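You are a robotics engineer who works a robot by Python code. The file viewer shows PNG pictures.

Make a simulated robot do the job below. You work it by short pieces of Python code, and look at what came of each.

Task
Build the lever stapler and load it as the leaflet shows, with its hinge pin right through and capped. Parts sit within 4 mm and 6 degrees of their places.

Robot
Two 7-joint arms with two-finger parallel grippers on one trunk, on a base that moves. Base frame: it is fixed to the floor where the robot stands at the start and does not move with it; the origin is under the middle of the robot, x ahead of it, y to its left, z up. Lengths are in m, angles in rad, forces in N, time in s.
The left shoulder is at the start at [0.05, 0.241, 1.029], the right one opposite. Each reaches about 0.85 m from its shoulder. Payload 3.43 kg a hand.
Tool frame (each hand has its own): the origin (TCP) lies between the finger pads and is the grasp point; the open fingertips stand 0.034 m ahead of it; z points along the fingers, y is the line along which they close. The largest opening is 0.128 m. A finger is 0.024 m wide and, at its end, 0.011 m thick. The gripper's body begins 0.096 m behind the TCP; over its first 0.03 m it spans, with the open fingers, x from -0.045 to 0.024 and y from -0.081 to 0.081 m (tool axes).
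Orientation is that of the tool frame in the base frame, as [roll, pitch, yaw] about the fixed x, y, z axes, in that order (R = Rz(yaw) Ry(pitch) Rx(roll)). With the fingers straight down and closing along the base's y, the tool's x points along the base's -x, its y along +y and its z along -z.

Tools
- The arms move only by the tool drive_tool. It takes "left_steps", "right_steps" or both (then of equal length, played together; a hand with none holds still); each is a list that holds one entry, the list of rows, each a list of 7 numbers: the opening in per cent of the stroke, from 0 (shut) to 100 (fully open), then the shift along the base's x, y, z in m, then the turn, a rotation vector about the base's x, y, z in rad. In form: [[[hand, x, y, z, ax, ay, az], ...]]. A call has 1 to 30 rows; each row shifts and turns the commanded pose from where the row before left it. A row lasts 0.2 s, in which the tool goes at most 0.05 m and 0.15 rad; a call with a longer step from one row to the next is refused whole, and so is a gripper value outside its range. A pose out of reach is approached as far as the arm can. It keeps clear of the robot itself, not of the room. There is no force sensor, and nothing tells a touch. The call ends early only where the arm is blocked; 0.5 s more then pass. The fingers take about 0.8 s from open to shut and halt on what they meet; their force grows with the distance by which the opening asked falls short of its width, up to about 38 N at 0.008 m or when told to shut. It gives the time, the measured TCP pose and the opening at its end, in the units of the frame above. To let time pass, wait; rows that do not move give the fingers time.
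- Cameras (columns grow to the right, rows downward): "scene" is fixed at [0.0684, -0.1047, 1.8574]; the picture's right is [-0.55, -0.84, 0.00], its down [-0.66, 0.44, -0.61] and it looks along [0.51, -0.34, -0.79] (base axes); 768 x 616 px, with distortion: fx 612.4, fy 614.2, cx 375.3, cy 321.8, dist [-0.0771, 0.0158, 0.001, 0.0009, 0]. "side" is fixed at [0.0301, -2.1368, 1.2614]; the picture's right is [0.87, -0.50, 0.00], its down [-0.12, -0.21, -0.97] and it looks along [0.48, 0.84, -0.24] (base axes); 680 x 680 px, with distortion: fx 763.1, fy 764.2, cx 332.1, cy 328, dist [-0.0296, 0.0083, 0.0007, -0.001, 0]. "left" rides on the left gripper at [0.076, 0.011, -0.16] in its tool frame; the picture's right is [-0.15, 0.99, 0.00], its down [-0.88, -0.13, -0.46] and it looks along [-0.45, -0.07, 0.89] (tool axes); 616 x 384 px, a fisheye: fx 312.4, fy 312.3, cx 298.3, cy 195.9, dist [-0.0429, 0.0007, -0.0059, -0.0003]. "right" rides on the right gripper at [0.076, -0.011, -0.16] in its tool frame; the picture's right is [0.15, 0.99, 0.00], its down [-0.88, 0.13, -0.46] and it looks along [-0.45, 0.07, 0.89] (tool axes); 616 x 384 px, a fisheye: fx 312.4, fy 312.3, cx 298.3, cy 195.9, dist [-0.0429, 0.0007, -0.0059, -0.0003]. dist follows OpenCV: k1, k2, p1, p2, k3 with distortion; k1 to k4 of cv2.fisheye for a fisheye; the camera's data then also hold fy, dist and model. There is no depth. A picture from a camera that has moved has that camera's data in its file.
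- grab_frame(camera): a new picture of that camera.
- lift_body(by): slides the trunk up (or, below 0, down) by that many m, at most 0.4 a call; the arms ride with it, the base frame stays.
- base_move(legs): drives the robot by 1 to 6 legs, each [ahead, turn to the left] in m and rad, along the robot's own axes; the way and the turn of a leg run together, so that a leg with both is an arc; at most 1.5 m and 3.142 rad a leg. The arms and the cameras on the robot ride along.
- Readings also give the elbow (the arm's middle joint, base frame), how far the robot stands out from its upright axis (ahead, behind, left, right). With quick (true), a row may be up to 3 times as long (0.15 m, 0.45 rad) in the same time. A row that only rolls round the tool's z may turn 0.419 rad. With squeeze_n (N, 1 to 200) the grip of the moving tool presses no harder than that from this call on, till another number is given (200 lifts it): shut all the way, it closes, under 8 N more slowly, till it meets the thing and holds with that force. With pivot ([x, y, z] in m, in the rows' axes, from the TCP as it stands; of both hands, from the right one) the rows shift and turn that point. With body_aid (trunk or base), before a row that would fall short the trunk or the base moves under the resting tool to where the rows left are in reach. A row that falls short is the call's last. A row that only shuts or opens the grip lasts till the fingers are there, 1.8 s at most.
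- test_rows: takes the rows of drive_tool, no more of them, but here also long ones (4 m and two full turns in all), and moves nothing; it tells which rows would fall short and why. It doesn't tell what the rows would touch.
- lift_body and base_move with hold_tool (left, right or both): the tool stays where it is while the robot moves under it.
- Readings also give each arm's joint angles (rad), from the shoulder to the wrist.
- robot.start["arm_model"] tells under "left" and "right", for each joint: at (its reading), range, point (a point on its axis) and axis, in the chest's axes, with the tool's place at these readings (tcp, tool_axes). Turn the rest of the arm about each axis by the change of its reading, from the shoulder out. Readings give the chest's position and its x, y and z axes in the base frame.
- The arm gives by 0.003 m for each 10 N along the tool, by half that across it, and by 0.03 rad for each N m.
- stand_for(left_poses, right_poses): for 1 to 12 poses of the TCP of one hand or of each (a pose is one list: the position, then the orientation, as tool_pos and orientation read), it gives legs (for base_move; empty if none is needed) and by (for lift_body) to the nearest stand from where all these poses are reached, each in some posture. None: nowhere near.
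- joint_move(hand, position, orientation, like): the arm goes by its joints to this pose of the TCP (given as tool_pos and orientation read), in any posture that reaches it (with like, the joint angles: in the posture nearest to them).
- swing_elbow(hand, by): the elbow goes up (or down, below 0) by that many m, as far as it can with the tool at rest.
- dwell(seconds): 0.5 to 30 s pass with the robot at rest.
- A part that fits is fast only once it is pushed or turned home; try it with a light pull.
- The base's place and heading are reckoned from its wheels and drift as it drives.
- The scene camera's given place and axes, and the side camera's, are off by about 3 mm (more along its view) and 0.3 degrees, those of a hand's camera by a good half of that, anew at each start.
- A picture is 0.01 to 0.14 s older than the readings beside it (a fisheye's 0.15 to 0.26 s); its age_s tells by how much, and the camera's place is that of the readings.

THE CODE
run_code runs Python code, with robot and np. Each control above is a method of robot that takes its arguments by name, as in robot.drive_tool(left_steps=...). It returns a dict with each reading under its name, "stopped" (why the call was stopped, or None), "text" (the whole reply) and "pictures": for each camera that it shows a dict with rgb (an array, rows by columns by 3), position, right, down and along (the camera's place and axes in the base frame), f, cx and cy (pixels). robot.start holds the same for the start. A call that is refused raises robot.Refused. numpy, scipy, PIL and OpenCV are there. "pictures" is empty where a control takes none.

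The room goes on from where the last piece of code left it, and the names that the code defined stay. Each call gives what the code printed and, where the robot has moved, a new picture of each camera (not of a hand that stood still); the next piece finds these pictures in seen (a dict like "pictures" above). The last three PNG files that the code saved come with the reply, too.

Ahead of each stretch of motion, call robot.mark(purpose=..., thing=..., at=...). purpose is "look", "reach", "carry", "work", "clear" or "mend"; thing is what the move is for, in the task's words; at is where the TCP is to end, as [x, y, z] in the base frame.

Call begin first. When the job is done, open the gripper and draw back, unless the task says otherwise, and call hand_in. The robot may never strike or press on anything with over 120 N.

Request:
begin()

```text
The code runs in /workdir/runs/start0.
t: 0.0
left_tool_pos: [0.4392, 0.0338, 1.1325]
left_orientation: [-3.141, -0.001, -3.141]
left_opening: 0.1278
left_joint angles: [2.278, 0.103, -1.55, 0.986, 2.147, -2.011, 1.023]
left_elbow: [0.2877, 0.2503, 1.23]
right_tool_pos: [0.3766, -0.3388, 1.0935]
right_orientation: [3.141, 0.0, 3.14]
right_opening: 0.128
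right_joint angles: [-0.208, 2.344, 0.63, 1.593, -0.784, 1.805, -2.686]
right_elbow: [0.1105, -0.4574, 1.2479]
trunk travel left (down, up): [-0.2, 0.201]
robot x, y, heading: [0.002, -0.0, -0.0]
stands out: [0.486, 0.28, 0.316, 0.528]
chest position: [0.0005, 0.0007, 1.0288]
chest axes: [[1.0, 0.0, 0.0], [0.0, 1.0, 0.0], [0.0, 0.0, 1.0]]
at 0 s; pictures: scene, right, left, side
```

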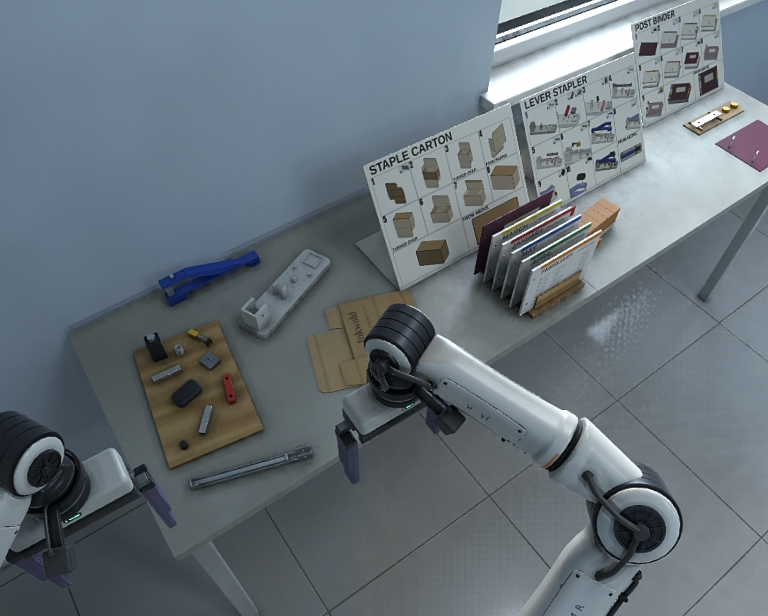

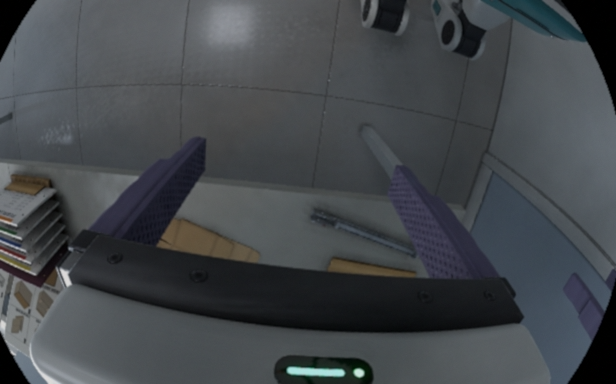

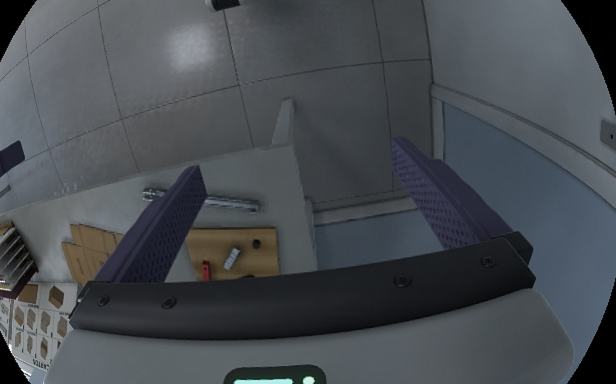

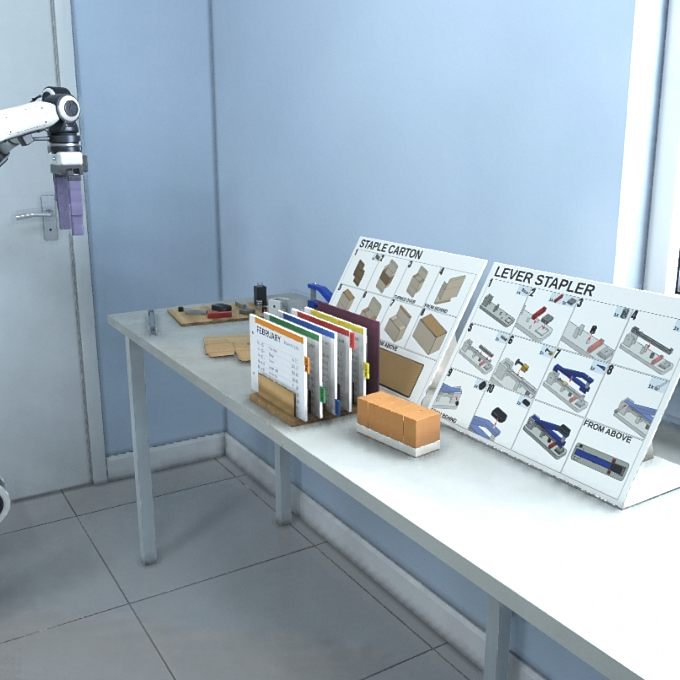

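```python
import numpy as np, cv2
from PIL import Image
print(robot.start.keys())
for k,v in robot.start['pictures'].items():
    print(k, {kk:(vv.shape if kk=='rgb' else vv) for kk,vv in v.items()})
print(robot.start['arm_model'])
def crop(img,x0,y0,x1,y1,s,name,interp=cv2.INTER_CUBIC):
    c=cv2.resize(img[y0:y1,x0:x1],None,fx=s,fy=s,interpolation=interp)
    Image.fromarray(c).save(name); return c
P=robot.start['pictures']
crop(P['side']['rgb'],420,250,680,520,4,'a.png')
crop(P['scene']['rgb'],510,40,660,210,6,'b.png')
crop(P['scene']['rgb'],120,230,350,500,4,'c.png')
```

```text
dict_keys(['stopped', 'text', 't', 'left_tool_pos', 'left_orientation', 'left_opening', 'left_joint angles', 'left_elbow', 'right_tool_pos', 'right_orientation', 'right_opening', 'right_joint angles', 'right_elbow', 'trunk travel left (down, up)', 'robot x, y, heading', 'stands out', 'chest position', 'chest axes', 'pictures', 'arm_model'])
scene {'position': array([ 0.0684, -0.1047,  1.8574]), 'right': array([-0.5495, -0.8355,  0.    ]), 'down': array([-0.6616,  0.4351, -0.6108]), 'along': array([ 0.5103, -0.3356, -0.7918]), 'f': 612.4, 'cx': 375.3, 'cy': 321.8, 'fy': 614.2, 'dist': array([-0.0771,  0.0158,  0.001 ,  0.0009,  0.    ]), 'model': 'radial', 'age_s': 0.08, 'rgb': (616, 768, 3)}
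right {'position': array([ 0.3018, -0.351 ,  1.2528]), 'right': array([-1.465e-01,  9.892e-01, -3.000e-04]), 'down': array([0.8808, 0.1306, 0.4551]), 'along': array([ 0.4502,  0.0664, -0.8904]), 'f': 312.4, 'cx': 298.3, 'cy': 195.9, 'fy': 312.3, 'dist': array([-0.0429,  0.0007, -0.0059, -0.0003]), 'model': 'fisheye', 'age_s': 0.249, 'rgb': (384, 616, 3)}
left {'position': array([0.3638, 0.0453, 1.2914]), 'right': array([ 1.479e-01,  9.890e-01, -1.000e-04]), 'down': array([ 0.8803, -0.1316,  0.4559]), 'along': array([ 0.4509, -0.0675, -0.89  ]), 'f': 312.4, 'cx': 298.3, 'cy': 195.9, 'fy': 312.3, 'dist': array([-0.0429,  0.0007, -0.0059, -0.0003]), 'model': 'fisheye', 'age_s': 0.211, 'rgb': (384, 616, 3)}
side {'position': array([ 0.0301, -2.1368,  1.2614]), 'right': array([ 0.8675, -0.4975,  0.    ]), 'down': array([-0.1195, -0.2084, -0.9707]), 'along': array([ 0.4829,  0.8421, -0.2403]), 'f': 763.1, 'cx': 332.1, 'cy': 328.0, 'fy': 764.2, 'dist': array([-0.0296,  0.0083,  0.0007, -0.001 ,  0.    ]), 'model': 'radial', 'age_s': 0.097, 'rgb': (680, 680, 3)}
{'left': {'at': [2.27731, 0.10228, -1.54968, 0.98559, 2.14658, -2.0101, 1.02311], 'range': [[-1.15192, 2.96706], [-0.40143, 2.56563], [-2.56563, 2.56563], [0.03491, 2.51327], [-2.86234, 2.86234], [-2.00713, 2.00713], [-3.00197, 3.00197]], 'point': [[0.05, 0.1768, 0.0], [0.05, 0.2412, 0.0], [0.1204, 0.2506, 0.0601], [0.2859, 0.2529, 0.2018], [0.343, 0.1914, 0.2525], [0.4391, 0.0338, 0.3393], [0.4391, 0.0338, 0.2843]], 'axis': [[0.0, -1.0, 0.0], [-0.6491, 0.0, 0.7607], [-0.7567, -0.1021, -0.6457], [0.6506, -0.021, -0.7591], [-0.4713, 0.7727, -0.4253], [-0.8537, -0.5207, 0.0], [0.0, 0.0, 1.0]], 'slides': [False, False, False, False, False, False, False], 'tcp': [0.4392, 0.0338, 0.1033], 'tool_axes': [[-1.0, -0.0001, 0.0], [-0.0001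, 1.0, 0.0], [0.0, 0.0, -1.0]]}, 'right': {'at': [-0.20682, 2.3445, 0.63076, 1.59331, -0.78278, 1.80432, -2.68589], 'range': [[-1.15192, 2.96706], [-0.40143, 2.56563], [-2.56563, 2.56563], [0.03491, 2.51327], [-2.86234, 2.86234], [-2.00713, 2.00713], [-3.00197, 3.00197]], 'point': [[0.05, -0.1767, 0.0], [0.05, -0.2411, 0.0], [0.0634, -0.3077, 0.0636], [0.112, -0.4547, 0.217], [0.1992, -0.4277, 0.253], [0.3774, -0.3403, 0.3002], [0.3774, -0.3403, 0.2452]], 'axis': [[0.0, -1.0, 0.0], [-0.9787, 0.0, 0.2054], [0.1435, -0.7153, 0.6839], [-0.4586, 0.5643, 0.6865], [0.8735, 0.4282, 0.2315], [-0.4402, 0.8979, 0.0005], [-0.0001, 0.0005, -1.0]], 'slides': [False, False, False, False, False, False, False], 'tcp': [0.3773, -0.3402, 0.0642], 'tool_axes': [[-1.0, -0.0001, 0.0001], [-0.0001, 1.0, 0.0005], [-0.0001, 0.0005, -1.0]]}}
at 0 s; pictures: a.png, b.png, c.png
```

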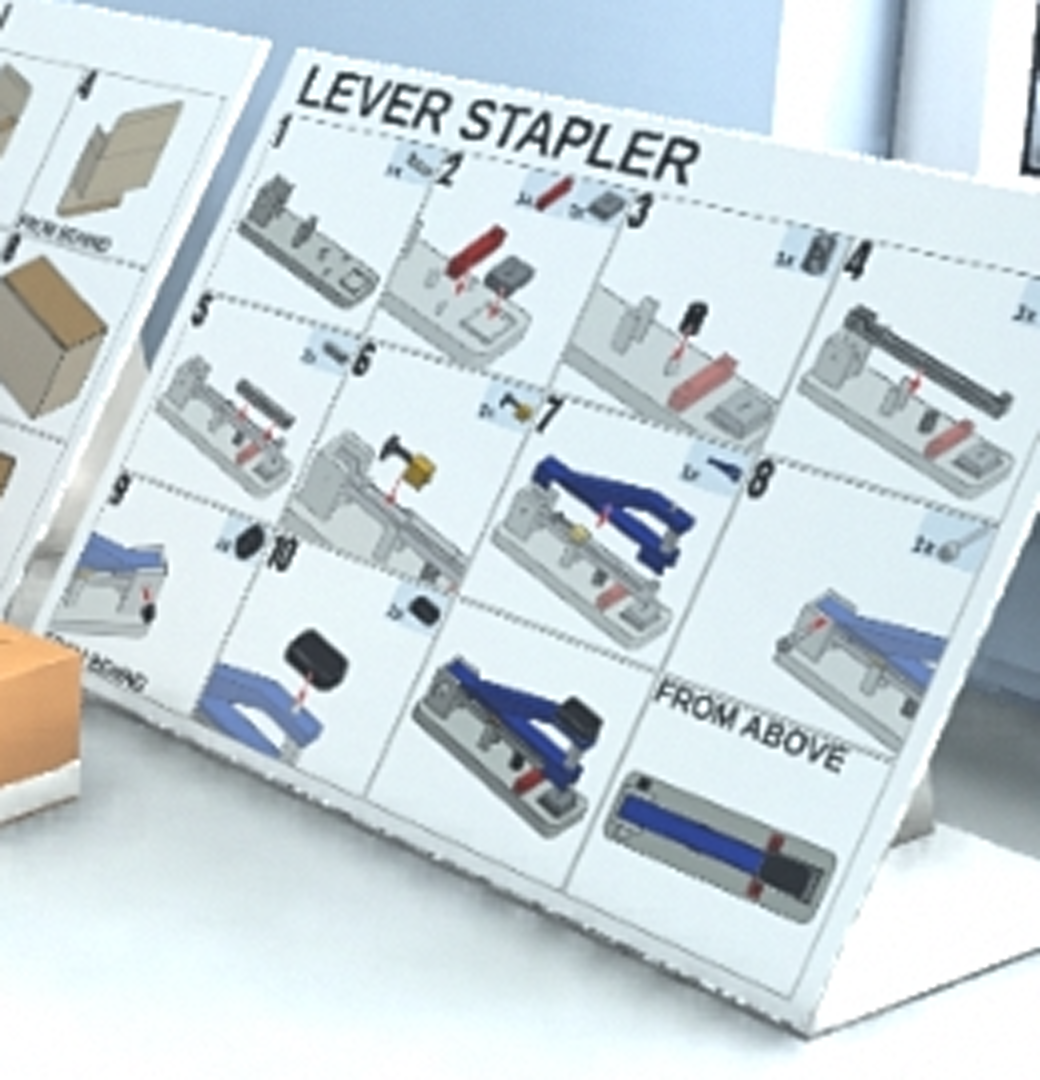

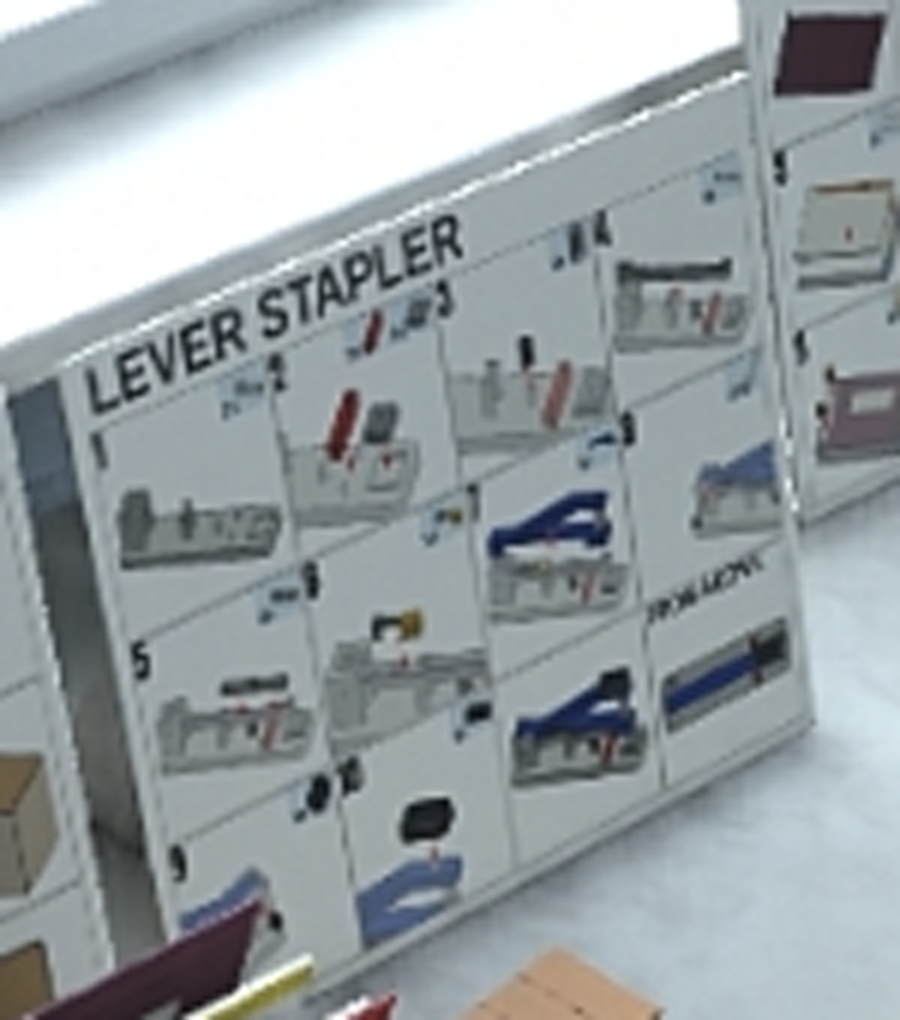

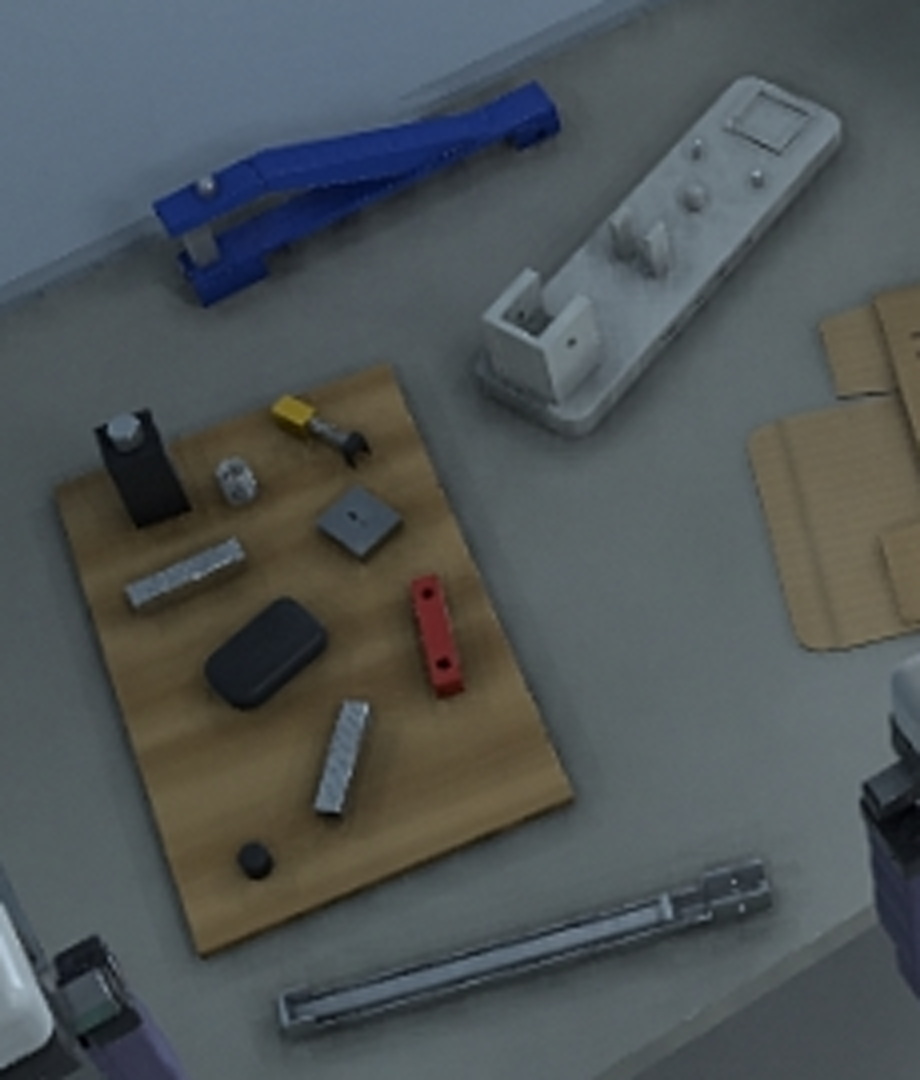

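```python
def K(c): return np.array([[c['f'],0,c['cx']],[0,c.get('fy',c['f']),c['cy']],[0,0,1.]])
def Rc(c):
    R=np.array([c['right'],c['down'],c['along']],float)
    u,s,vt=np.linalg.svd(R); return u@vt
def proj(c,X):
    X=np.atleast_2d(np.array(X,float)); x=(X-c['position'])@Rc(c).T
    d=np.array(c['dist'],float)
    if c['model']=='fisheye':
        r=np.hypot(x[:,0],x[:,1]); th=np.arctan2(r,x[:,2])
        td=th*(1+d[0]*th**2+d[1]*th**4+d[2]*th**6+d[3]*th**8)
        s=td/np.maximum(r,1e-12)
        return np.c_[c['f']*x[:,0]*s+c['cx'],c['fy']*x[:,1]*s+c['cy']]
    a=x[:,0]/x[:,2]; b=x[:,1]/x[:,2]; r2=a*a+b*b
    k=1+d[0]*r2+d[1]*r2**2+d[4]*r2**3
    return np.c_[c['f']*(a*k+2*d[2]*a*b+d[3]*(r2+2*a*a))+c['cx'],c['fy']*(b*k+d[2]*(r2+2*b*b)+2*d[3]*a*b)+c['cy']]
def ray(c,uv):
    uv=np.array(uv,float).reshape(-1,2); d=np.array(c['dist'],float)
    if c['model']=='fisheye':
        a=(uv[:,0]-c['cx'])/c['f']; b=(uv[:,1]-c['cy'])/c['fy']; td=np.hypot(a,b); th=td.copy()
        for _ in range(30): th=td/(1+d[0]*th**2+d[1]*th**4+d[2]*th**6+d[3]*th**8)
        s=np.sin(th)/np.maximum(td,1e-12); v=np.c_[a*s,b*s,np.cos(th)]
    else:
        n=cv2.undistortPointsIter(uv.reshape(-1,1,2),K(c),d,None,None,(cv2.TERM_CRITERIA_COUNT|cv2.TERM_CRITERIA_EPS,50,1e-10)).reshape(-1,2); v=np.c_[n,np.ones(len(n))]
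    v=v@Rc(c); return v/np.linalg.norm(v,axis=1,keepdims=True)
def onz(c,uv,z):
    v=ray(c,uv); t=(z-c['position'][2])/v[:,2]; return (c['position']+v*t[:,None]).squeeze()
def tri(*obs):
    A=np.zeros((3,3)); b=np.zeros(3)
    for c,uv in obs:
        v=ray(c,uv)[0]; M=np.eye(3)-np.outer(v,v); A+=M; b+=M@c['position']
    X=np.linalg.solve(A,b)
    return X,[np.round(proj(c,X)[0]-uv,1) for c,uv in obs]
def plane_view(c,O,U,V,w,h,res,img=None,interp=cv2.INTER_CUBIC):
    xs,ys=np.meshgrid(np.arange(int(w/res))*res,np.arange(int(h/res))*res)
    X=np.array(O)+xs[...,None]*np.array(U)+ys[...,None]*np.array(V)
    uv=proj(c,X.reshape(-1,3)).reshape(xs.shape+(2,)).astype(np.float32)
    return cv2.remap(c['rgb'] if img is None else img,uv[...,0],uv[...,1],interp)
np.set_printoptions(precision=4,suppress=True,linewidth=150)
S=P['scene']; D=P['side']
for n,a,b in [('leaf TL',(520.3,100.3),(494,262)),('leaf BR',(645.5,161),(622,509)),('carton TL',(363.5,165),(360,237)),('carton TR',(510.5,104),(487,260)),('table corner',(175,557),(108,317))]:
    print(n,tri((S,a),(D,b)))
imgs={'side':[],'scene':[]}
for i in range(6):
    for k in imgs: imgs[k].append(robot.grab_frame(camera=k)['pictures'][k]['rgb'].astype(float))
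for k in imgs: print(k,np.std(np.array(imgs[k]),axis=0).mean())
```

```text
leaf TL (array([ 0.9585, -1.1017,  1.0453]), [array([ 0., -1.]), array([-0.7,  1. ])])
leaf BR (array([ 0.8252, -1.5256,  0.7812]), [array([-0.1, -1.1]), array([-1.5,  1.7])])
carton TL (array([ 0.9527, -0.6566,  1.0443]), [array([0. , 0.1]), array([ 0.1, -0.1])])
carton TR (array([ 0.9636, -1.0756,  1.0435]), [array([ 0. , -1.8]), array([-1.3,  1.8])])
table corner (array([0.528 , 0.0144, 0.7706]), [array([-0., -0.]), array([-0.,  0.])])
side 0.8751743764750358
scene 0.6747007266172066
at 0 s; pictures: none, as the robot has not moved
```

```python
Sm=np.mean(imgs['scene'],axis=0).astype(np.uint8); Dm=np.mean(imgs['side'],axis=0).astype(np.uint8)
TL=np.array([0.9585,-1.1017,1.0453]); BR=np.array([0.8252,-1.5256,0.7812])
U=np.array([0.02,-1,0]);U/=np.linalg.norm(U); V=(BR-TL)-((BR-TL)@U)*U; h=np.linalg.norm(V); V/=h; w=(BR-TL)@U
print(w,h)
Image.fromarray(plane_view(D,TL,U,V,w,h,0.0003,Dm,cv2.INTER_LANCZOS4)).save('a.png')
Image.fromarray(plane_view(S,TL,U,V,w,h,0.0003,Sm,cv2.INTER_LANCZOS4)).save('b.png')
t=plane_view(S,[1.05,0.05,0.775],[0,-1,0],[-1,0,0],0.6,0.55,0.0005,Sm,cv2.INTER_LANCZOS4)
t=np.clip(t*1.5,0,255).astype(np.uint8)
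Image.fromarray(t).save('c.png')
```

```text
0.42114977846561846 0.29973617415714204
at 0 s; pictures: a.png, b.png, c.png
```

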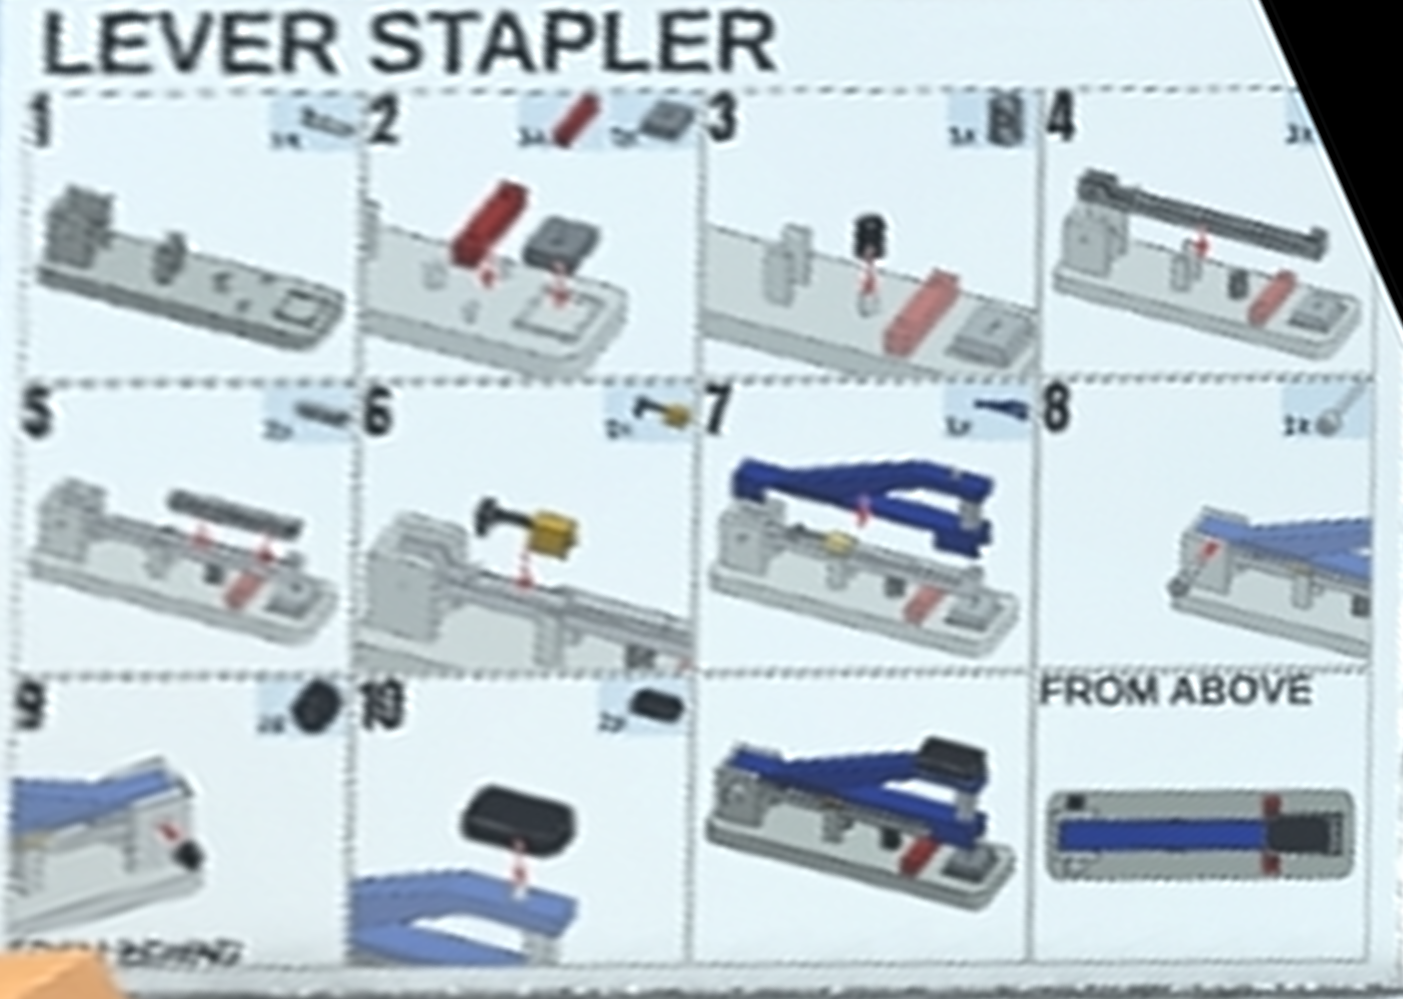

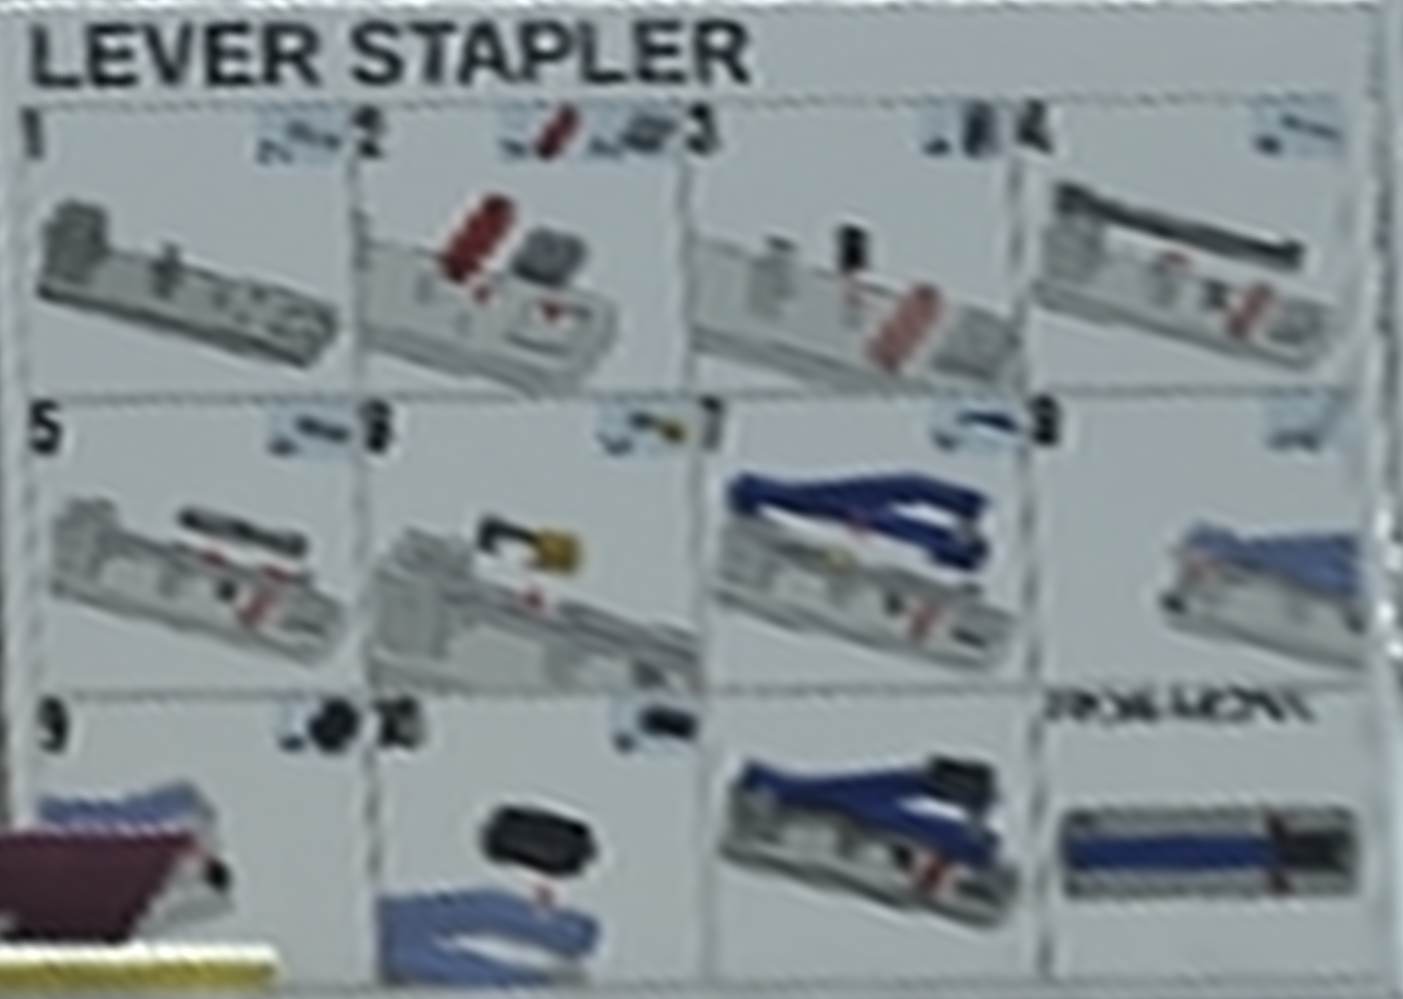

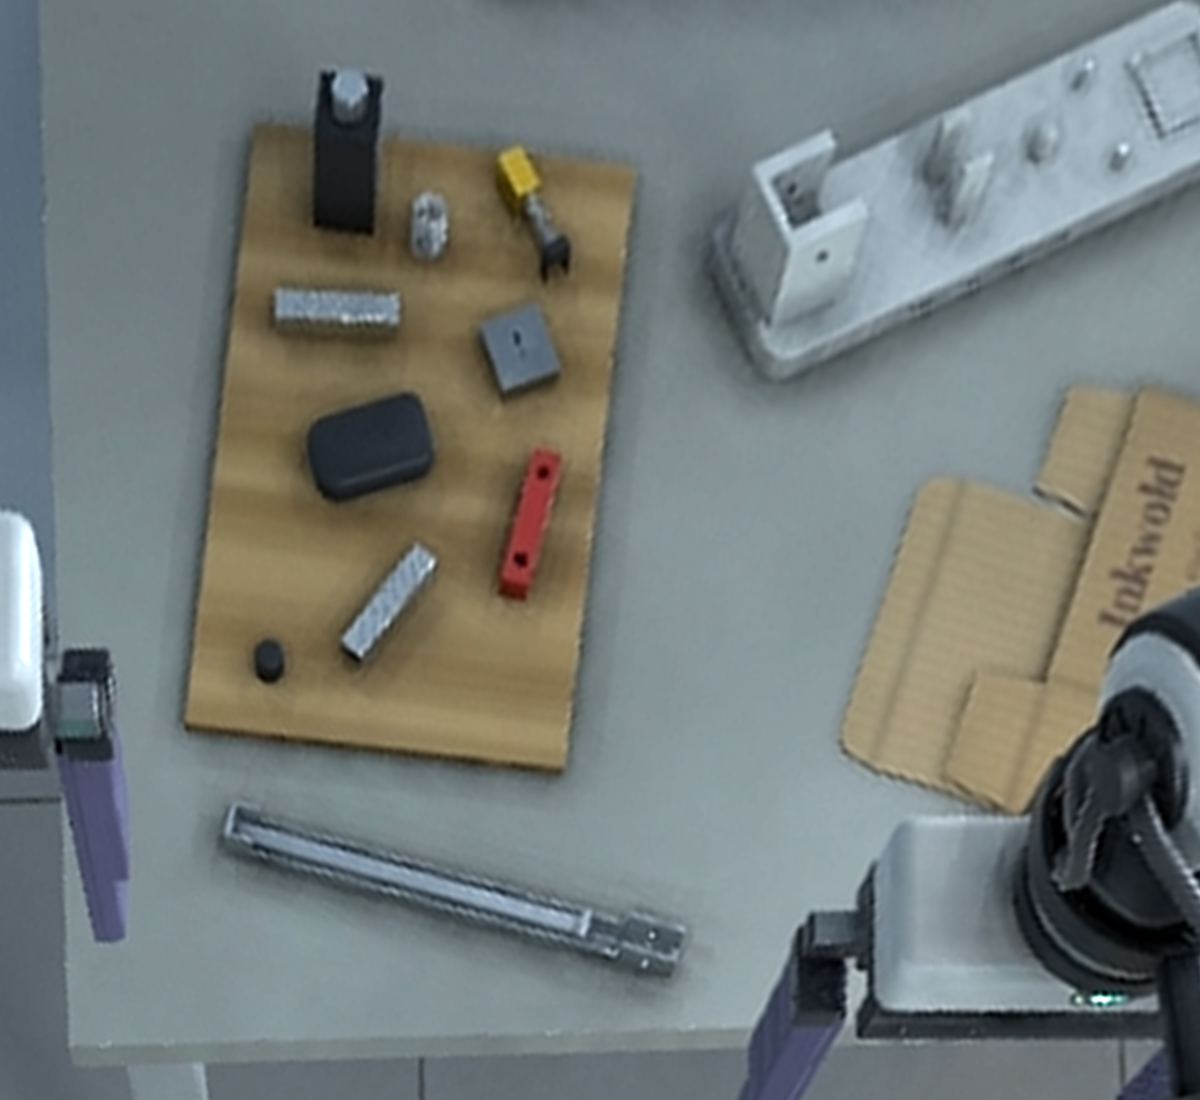

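```python
print('table back left',onz(S,(66,329),0.77),'front right',onz(S,(768,186),0.77), 'back',onz(S,(360,193),0.77))
L0=P['left'];R0=P['right']
print('wall corner floor',onz(L0,(433,195),0),onz(L0,(432,85),0),onz(L0,(428,20),0),onz(L0,(320,220),0),onz(L0,(415,205),0))
print('leg foot',onz(L0,(288,101),0),onz(R0,(365,128),0))
print('wheels',onz(R0,(385,30),0.03),onz(R0,(465,55),0.03),onz(L0,(220,8),0.03))
print('side leg',onz(D,(148,562),0),onz(D,(283,524),0),onz(D,(5,540),0))
def cs(x,y): return (120+x/4,230+y/4)
for n,p,z in [('base hinge corner1',cs(480,370),0.785),('c2',cs(585,425),0.785),('c3',cs(845,120),0.785),('c4',cs(745,72),0.785),('lever rear',cs(535,100),0.80),('lever nose',cs(215,280),0.79),('pin head',cs(124,428),0.85),('bar',cs(437,630),0.79),('anvil',cs(360,518),0.787),('spring',cs(236,475),0.795),('strip1',cs(185,570),0.788),('strip2',cs(342,755),0.788),('pad',cs(266,650),0.79),('cap',cs(255,858),0.79),('follower',cs(293,412),0.79),('mag nose',cs(285,1010),0.78),('mag rear',cs(765,885),0.78)]:
    print(n,onz(S,p,z))
crop(Dm,100,260,360,380,5,'a.png',cv2.INTER_LANCZOS4)
crop(R0['rgb'],300,0,616,300,3,'b.png')
crop(L0['rgb'],120,150,330,290,5,'c.png')
```

```text
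table back left [1.1381 0.032  0.77  ] front right [ 0.565  -1.7551  0.77  ] back [ 1.1561 -0.7708  0.77  ]
wall corner floor [1.1125 0.6133 0.    ] [0.5651 0.6067 0.    ] [0.2686 0.6167 0.    ] [1.1637 0.0321 0.    ] [1.1545 0.5153 0.    ]
leg foot [ 0.5743 -0.0295  0.    ] [ 0.5784 -0.0282  0.    ]
wheels [ 0.1539 -0.0325  0.03  ] [0.1518 0.3416 0.03  ] [ 0.1256 -0.2343  0.03  ]
side leg [ 0.5838 -0.032   0.    ] [ 1.0514 -0.0226  0.    ] [0.217  0.3276 0.    ]
base hinge corner1 [ 0.923  -0.3073  0.785 ]
c2 [ 0.857 -0.339  0.785]
c3 [ 0.9739 -0.5735  0.785 ]
c4 [ 1.0421 -0.543   0.785 ]
lever rear [ 1.0779 -0.4205  0.8   ]
lever nose [ 1.062  -0.2068  0.79  ]
pin head [ 0.939  -0.1238  0.85  ]
bar [ 0.7792 -0.2148  0.79  ]
anvil [ 0.8669 -0.2102  0.787 ]
spring [ 0.9232 -0.1647  0.795 ]
strip1 [ 0.8866 -0.119   0.788 ]
strip2 [ 0.7406 -0.1442  0.788 ]
pad [ 0.8164 -0.1359  0.79  ]
cap [ 0.7107 -0.0855  0.79  ]
follower [ 0.9495 -0.2076  0.79  ]
mag nose [ 0.6361 -0.0664  0.78  ]
mag rear [ 0.5692 -0.2869  0.78  ]
at 0 s; pictures: a.png, b.png, c.png
```

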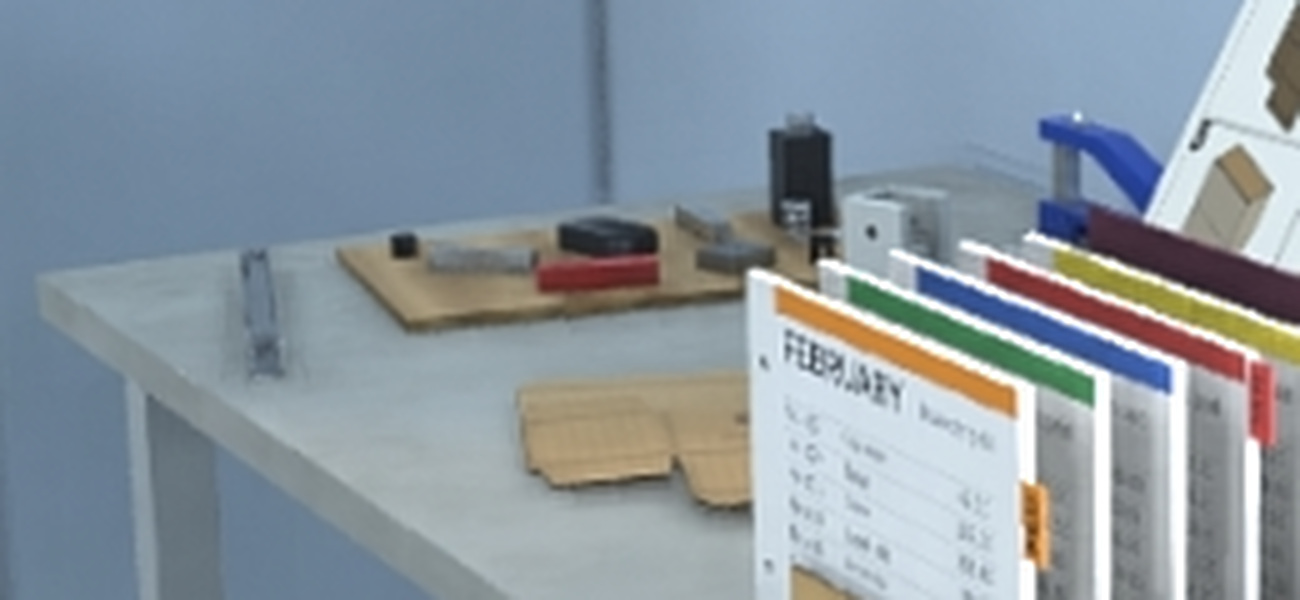

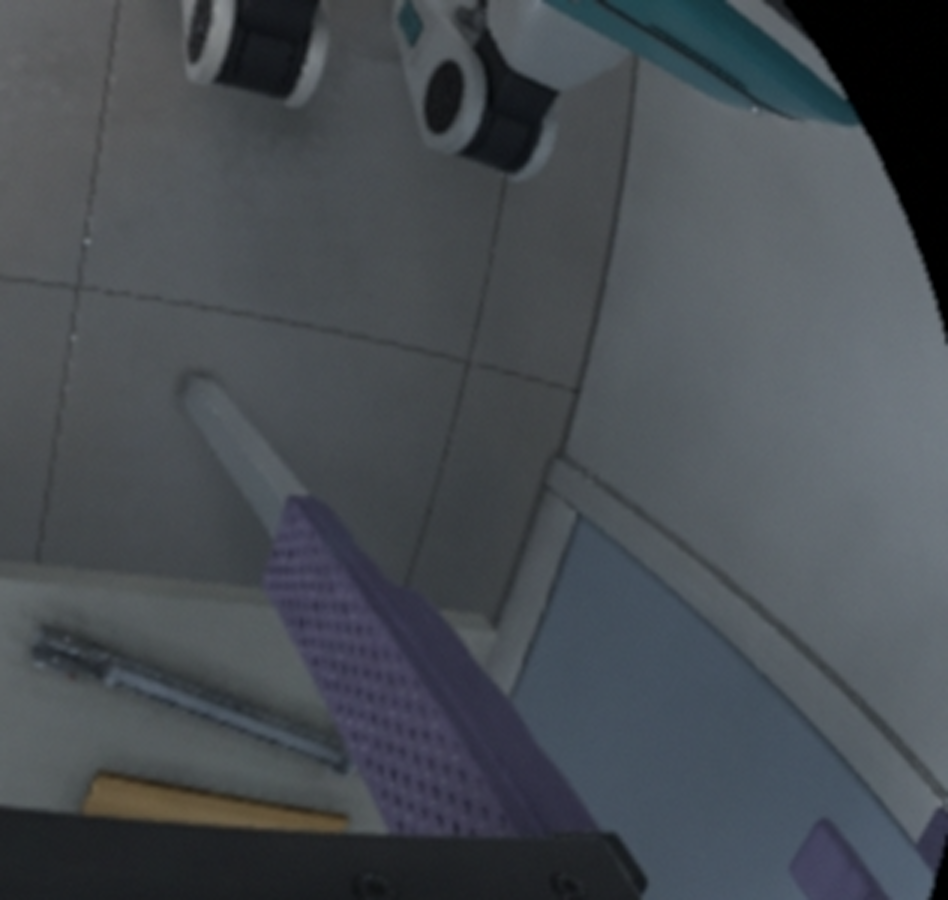

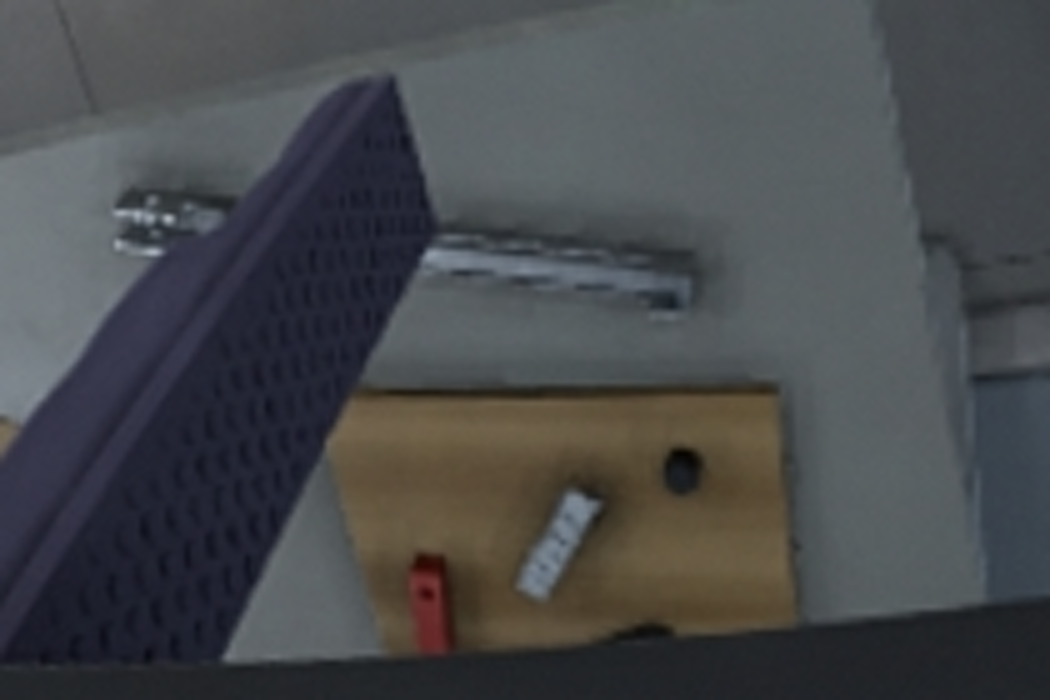

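```python
from scipy.spatial.transform import Rotation as Rot
def Rdown(yaw,tilt=0):
    # yaw: heading of the tool's -x (away from the camera); tilt: fingers lean toward that heading
    return Rot.from_euler('z',yaw).as_matrix()@Rot.from_euler('y',-tilt).as_matrix()@np.diag([-1.,1,-1])
def pose(p,R): return list(map(float,p))+list(map(float,Rot.from_matrix(R).as_euler('xyz')))
print(tri((R0,(463,37)),(D,(-3,505))))
for name,kw in [('lever',dict(right_poses=[pose([1.07,-0.31,0.83],Rdown(-1.6))])),
 ('lever L',dict(left_poses=[pose([1.07,-0.31,0.83],Rdown(-1.6))])),
 ('anvil',dict(right_poses=[pose([1.0,-0.54,0.83],Rdown(-1.1))])),
 ('anvil+pick',dict(right_poses=[pose([1.0,-0.54,0.83],Rdown(0.45)),pose([0.867,-0.21,0.815],Rdown(0.3))])),
 ('hinge',dict(right_poses=[pose([0.9,-0.35,0.85],Rdown(0))])),
 ('pin L',dict(left_poses=[pose([0.94,-0.12,0.87],Rdown(0))])),
 ('both',dict(left_poses=[pose([0.94,-0.12,0.87],Rdown(0))],right_poses=[pose([0.95,-0.45,0.85],Rdown(0))])),
 ]:
    try:
        r=robot.stand_for(**kw); print(name,r['text'])
    except Exception as e: print(name,'ERR',e)
```

```text
(array([0.1528, 0.2068, 0.2003]), [array([-5.5,  9.9]), array([-16.4,  -1.9])])
lever legs: [[0.0, 0.38], [0.8078, 0.0], [0.0, -0.38]]
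by: 0.0
lever L legs: [[0.0, -0.675], [0.4802, 0.0], [0.0, -0.895]]
by: -0.1
anvil legs: [[0.0, -0.895], [0.4802, 0.0], [0.0, 1.943]]
by: 0.0
anvil+pick legs: [[0.0, -0.785], [0.4243, 0.0], [0.0, 1.833]]
by: 0.0
hinge legs: [[0.0, -0.644], [0.375, 0.0], [0.0, 1.168]]
by: 0.0
pin L legs: [[0.0, -0.644], [0.375, 0.0], [0.0, 0.12]]
by: 0.0
both legs: [[0.0, -0.675], [0.4802, 0.0], [0.0, 0.675]]
by: 0.1
at 0 s; pictures: scene, side
```

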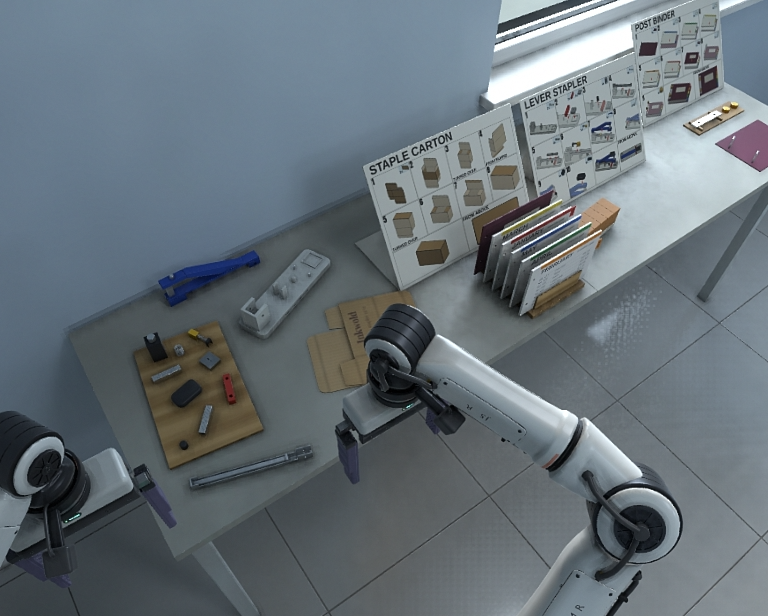

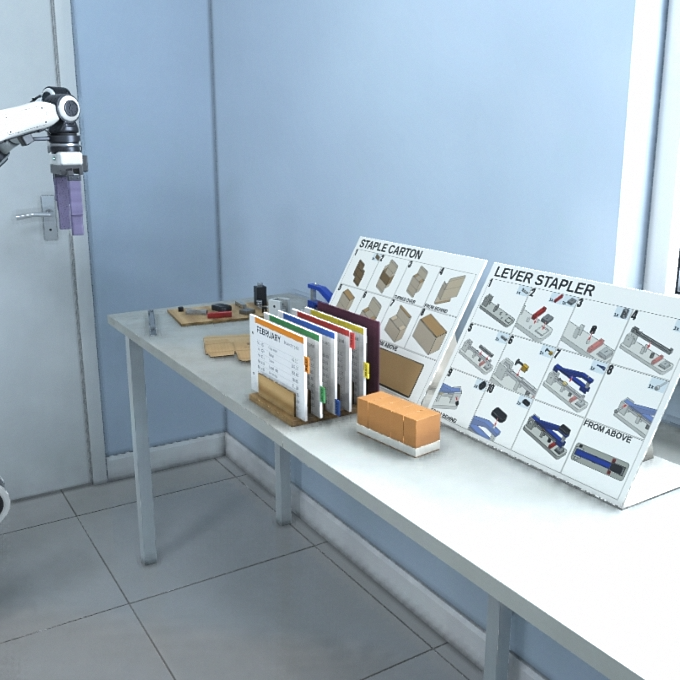

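```python
from scipy.optimize import least_squares
AM=robot.start['arm_model']
def fk(side,q,pts=False):
    m=AM[side]; R=np.eye(3); t=np.zeros(3); ps=[]
    for i in range(7):
        a=np.array(m['axis'][i]); a=a/np.linalg.norm(a); p=np.array(m['point'][i])
        ps.append(R@p+t)
        Ri=Rot.from_rotvec(a*(q[i]-m['at'][i])).as_matrix()
        t=t+R@(p-Ri@p); R=R@Ri
    T=np.array(m['tool_axes']).T
    if pts: return R@np.array(m['tcp'])+t,R@T,np.array(ps)
    return R@np.array(m['tcp'])+t,R@T
def ik(side,p,R,q0=None,n=6,seed=0):
    rng=np.random.default_rng(seed); lim=np.array(AM[side]['range']); lo=lim[:,0]+0.03; hi=lim[:,1]-0.03
    best=None
    for k in range(n):
        qs=np.clip(np.array(q0 if q0 is not None else AM[side]['at']),lo+1e-3,hi-1e-3) if k==0 else rng.uniform(lo,hi)
        def f(q):
            pp,RR=fk(side,q); return np.r_[pp-p,0.2*Rot.from_matrix(RR@R.T).as_rotvec(),0.0005*(q-qs)]
        s=least_squares(f,qs,bounds=(lo,hi),max_nfev=60); e=np.linalg.norm(s.fun[:6])
        if best is None or e<best[0]: best=(e,s.x)
        if e<0.001: break
    return best
def tochest(stand,p,R,zc=1.029):
    Z=Rot.from_euler('z',stand[2]).as_matrix()
    return Z.T@(np.array(p)-[stand[0],stand[1],zc]),Z.T@R
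d2r=np.pi/180
keys={'bar':([0.779,-0.215,0.815],-12),'barP':([0.975,-0.49,0.83],26.5),'anvil':([0.867,-0.21,0.815],18),'anvilP':([0.995,-0.535,0.83],26.5),'spring':([0.923,-0.165,0.82],26),
'mag':([0.60,-0.18,0.81],73),'magP':([0.945,-0.435,0.85],-63.5),'s1':([0.887,-0.119,0.82],90),'s1b':([0.887,-0.119,0.82],-90),'s2':([0.74,-0.144,0.82],-38),'fol':([0.95,-0.208,0.82],25),'lever':([1.07,-0.31,0.84],94),'leverUp':([1.07,-0.31,0.92],94),'pad':([0.816,-0.136,0.82],-75),'padP':([0.99,-0.52,0.92],-63.5)}
for stand in [(0.375,-0.32,30*d2r),(0.36,-0.33,38*d2r)]:
    print(stand)
    for k,(p,y) in keys.items():
        e,q=ik('right',*tochest(stand,p,Rdown(y*d2r)),n=3)
        print(' ',k,round(e,4),np.round(q,2),np.round(fk('right',q,True)[2][3],2))
```

```text
(0.375, -0.32, 0.5235987755982988)
  bar 0.0 [ 2.43  0.19 -2.54  1.95  2.39 -0.8   1.7 ] [ 0.26 -0.29  0.22]
  barP 0.0 [-0.59  2.07  0.38  1.68 -1.18  1.27 -2.8 ] [ 0.15 -0.51  0.12]
  anvil 0.0169 [-1.12  2.54  1.05  1.75 -1.24  1.21 -1.94] [ 0.29 -0.4   0.11]
  anvilP 0.0 [-0.56  2.    0.34  1.58 -1.2   1.32 -2.93] [ 0.14 -0.52  0.1 ]
  spring 0.0481 [ 1.94 -0.37  2.54  0.82 -2.37 -1.47 -0.08] [ 0.33 -0.14  0.09]
  mag 0.0123 [ 2.86 -0.37 -2.4   2.17  0.25  0.51  2.97] [ 0.14 -0.12  0.27]
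  magP 0.0 [-0.48  2.47  0.1   1.78 -0.79  1.   -1.27] [ 0.18 -0.43  0.21]
  s1 0.0 [ 2.14  0.02 -2.54  1.24 -0.59  1.08  2.74] [ 0.32 -0.24  0.15]
  s1b 0.0 [ 2.14  0.02 -2.54  1.24 -0.59  1.08 -0.4 ] [ 0.32 -0.24  0.15]
  s2 0.0647 [-1.12  2.54  1.18  2.06 -1.32  1.06 -0.6 ] [ 0.29 -0.4   0.11]
  fol 0.0301 [-1.12  2.54  0.99  1.52 -1.18  1.18 -2.3 ] [ 0.29 -0.4   0.1 ]
  lever 0.0 [ 2.02  0.45 -2.54  0.89 -0.76  1.32  2.16] [ 0.31 -0.36  0.11]
  leverUp 0.0 [ 2.11  0.4  -2.54  0.78 -0.72  1.49  2.11] [ 0.31 -0.35  0.14]
  pad 0.0 [ 2.3   0.01 -2.54  1.56 -0.57  0.92 -0.51] [ 0.29 -0.23  0.19]
  padP 0.0 [-0.35  2.26  0.12  1.52 -0.89  1.35 -1.47] [ 0.14 -0.48  0.18]
(0.36, -0.33, 0.6632251157578453)
  bar 0.0 [-0.92  2.53  0.87  2.02 -1.19  1.11 -1.14] [ 0.27 -0.41  0.15]
  barP 0.0 [-0.28  1.8   0.21  1.72 -1.37  1.46 -2.75] [ 0.09 -0.54  0.07]
  anvil 0.0 [-0.95  2.54  0.77  1.74 -1.1   1.13 -1.98] [ 0.27 -0.41  0.14]
  anvilP 0.0 [-0.09  1.87 -0.09  1.61 -1.27  1.38 -2.93] [ 0.08 -0.54  0.09]
  spring 0.0153 [-1.12  2.54  0.96  1.48 -1.16  1.23 -2.23] [ 0.29 -0.4   0.1 ]
  mag 0.0051 [ 2.87 -0.37 -2.51  2.21  0.3   0.51  2.97] [ 0.14 -0.12  0.27]
  magP 0.0 [-0.29  2.21  0.01  1.83 -1.01  1.14 -1.14] [ 0.12 -0.49  0.17]
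  s1 0.0 [ 2.16  0.22 -2.54  1.34 -0.71  1.08  2.82] [ 0.31 -0.3   0.16]
  s1b 0.0 [ 2.16  0.22 -2.54  1.34 -0.71  1.08 -0.32] [ 0.31 -0.3   0.16]
  s2 0.031 [-1.12  2.54  1.15  1.99 -1.3   1.18 -0.54] [ 0.29 -0.4   0.11]
  fol 0.0 [-1.07  2.54  0.83  1.4  -1.07  1.25 -2.35] [ 0.29 -0.41  0.11]
  lever 0.0 [ 2.08  0.66 -2.53  1.   -0.88  1.32  2.22] [ 0.28 -0.42  0.11]
  leverUp 0.0 [ 2.19  0.61 -2.54  0.9  -0.83  1.49  2.17] [ 0.27 -0.41  0.14]
  pad 0.0 [ 2.29  0.21 -2.54  1.65 -0.73  0.95 -0.39] [ 0.29 -0.3   0.19]
  padP 0.0 [-0.09  2.17 -0.13  1.56 -0.96  1.39 -1.45] [ 0.08 -0.5   0.17]
at 0 s; pictures: none, as the robot has not moved
```

```python
keys={'bar':([0.779,-0.215,0.815],-12,0),'barP':([0.975,-0.49,0.83],26.5,0),'anvil':([0.867,-0.21,0.815],18,0),'anvilP':([0.995,-0.535,0.83],26.5,0),'spring':([0.923,-0.165,0.82],26,0),
'mag':([0.60,-0.18,0.81],73,0),'magP':([0.945,-0.435,0.85],-63.5,0),'s1':([0.887,-0.119,0.82],90,0),'s1b':([0.887,-0.119,0.82],-90,0),'s2':([0.74,-0.144,0.82],-38,0),'fol':([0.95,-0.208,0.82],25,0),'lever':([1.07,-0.31,0.84],94,0),'leverUp':([1.07,-0.31,0.92],94,0),'pad':([0.816,-0.136,0.82],-75,0),'padP':([0.99,-0.52,0.92],-63.5,0),
'pin':([0.92,-0.135,0.865],33,65),'pinP':([0.86,-0.365,0.85],26.5,25),'cap':([0.69,-0.10,0.80],40,60),'capP':([0.95,-0.32,0.85],26.5,-30)}
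for stand in [(0.373,-0.60,-25*d2r)]:
    print(stand)
    for k,(p,y,t) in keys.items():
        e,q=ik('left',*tochest(stand,p,Rdown(y*d2r,t*d2r)),n=2)
        print(' ',k,round(e,4),np.round(q,2),np.round(fk('left',q,True)[2][3],2))
print(robot.stand_for(left_poses=[pose(keys[k][0],Rdown(keys[k][1]*d2r,keys[k][2]*d2r)) for k in ['bar','anvilP','mag','magP','s1','lever','padP']])['text'])
print('sorter',tri((S,(533,273)),(D,(303,338))),tri((S,(484,228)),(D,(317,302))),tri((S,(552,190)),(D,(379,322))),'leg',onz(S,(703,298),0))
```

```text
(0.373, -0.6, -0.4363323129985824)
  bar 0.0 [ 1.94  2.12 -1.7   2.17  1.52 -1.83  0.28] [-0.09  0.52 -0.06]
  barP 0.0 [ 1.9   0.98 -1.93  1.55  1.76 -1.5   1.43] [0.23 0.49 0.06]
  anvil 0.0 [ 1.94  1.86 -1.77  1.86  1.51 -1.74  0.76] [-0.01  0.54 -0.03]
  anvilP 0.0 [ 1.87  0.82 -1.92  1.39  1.79 -1.48  1.42] [0.27 0.45 0.06]
  spring 0.0 [ 1.95  1.72 -1.8   1.53  1.51 -1.71  0.7 ] [ 0.03  0.55 -0.01]
  mag 0.0471 [ 1.78  2.54 -1.53  2.41  1.59 -1.98  1.59] [-0.19  0.43 -0.05]
  magP 0.0 [ 1.94  1.18 -1.85  1.71  1.71 -1.61 -0.16] [0.18 0.52 0.04]
  s1 0.0 [ 1.95  1.86 -1.74  1.55  1.46 -1.76  1.7 ] [-0.01  0.54 -0.03]
  s1b 0.0 [ 1.9   1.85 -1.71  1.55  1.47 -1.75 -1.44] [-0.01  0.54 -0.02]
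  s2 0.0 [ 1.92  2.31 -1.59  2.09  1.48 -1.89 -0.46] [-0.13  0.48 -0.07]
  fol 0.0 [ 1.96  1.6  -1.86  1.51  1.55 -1.67  0.78] [ 0.06  0.55 -0.  ]
  lever 0.0 [ 1.9   1.05 -1.99  0.96  1.78 -1.56  1.95] [0.21 0.5  0.05]
  leverUp 0.0 [ 2.03  0.98 -1.97  0.85  1.76 -1.73  1.91] [0.22 0.49 0.08]
  pad 0.0 [ 1.89  2.07 -1.65  1.85  1.48 -1.81 -1.1 ] [-0.07  0.52 -0.04]
  padP 0.0 [ 1.95  0.84 -1.76  1.35  1.8  -1.72 -0.17] [0.26 0.46 0.08]
  pin 0.0 [ 1.86  2.22 -1.99  2.34  0.22 -1.21  1.4 ] [-0.11  0.5  -0.06]
  pinP 0.0 [ 1.99  1.58 -1.84  2.42  1.25 -1.74  1.69] [0.07 0.55 0.  ]
  cap 0.024 [ 0.84  2.54 -2.32  2.48 -0.85 -0.99  2.71] [-0.14  0.43  0.15]
  capP 0.0 [ 1.83  1.17 -1.89  1.01  2.06 -1.93  0.79] [0.19 0.52 0.03]
legs: [[0.0, -0.785], [0.5303, 0.0], [0.0, -0.785]]
by: -0.1
sorter (array([ 0.6533, -0.8959,  0.8804]), [array([ -3. , -12.6]), array([-11.6,   9.5])]) (array([ 0.7439, -0.8279,  0.944 ]), [array([-0.2, -1.2]), array([-0.9,  0.9])]) (array([ 0.754 , -1.0381,  0.9455]), [array([-0.1, -1. ]), array([-0.9,  1. ])]) leg [ 0.6409 -2.0634  0.    ]
at 0 s; pictures: scene, side
```

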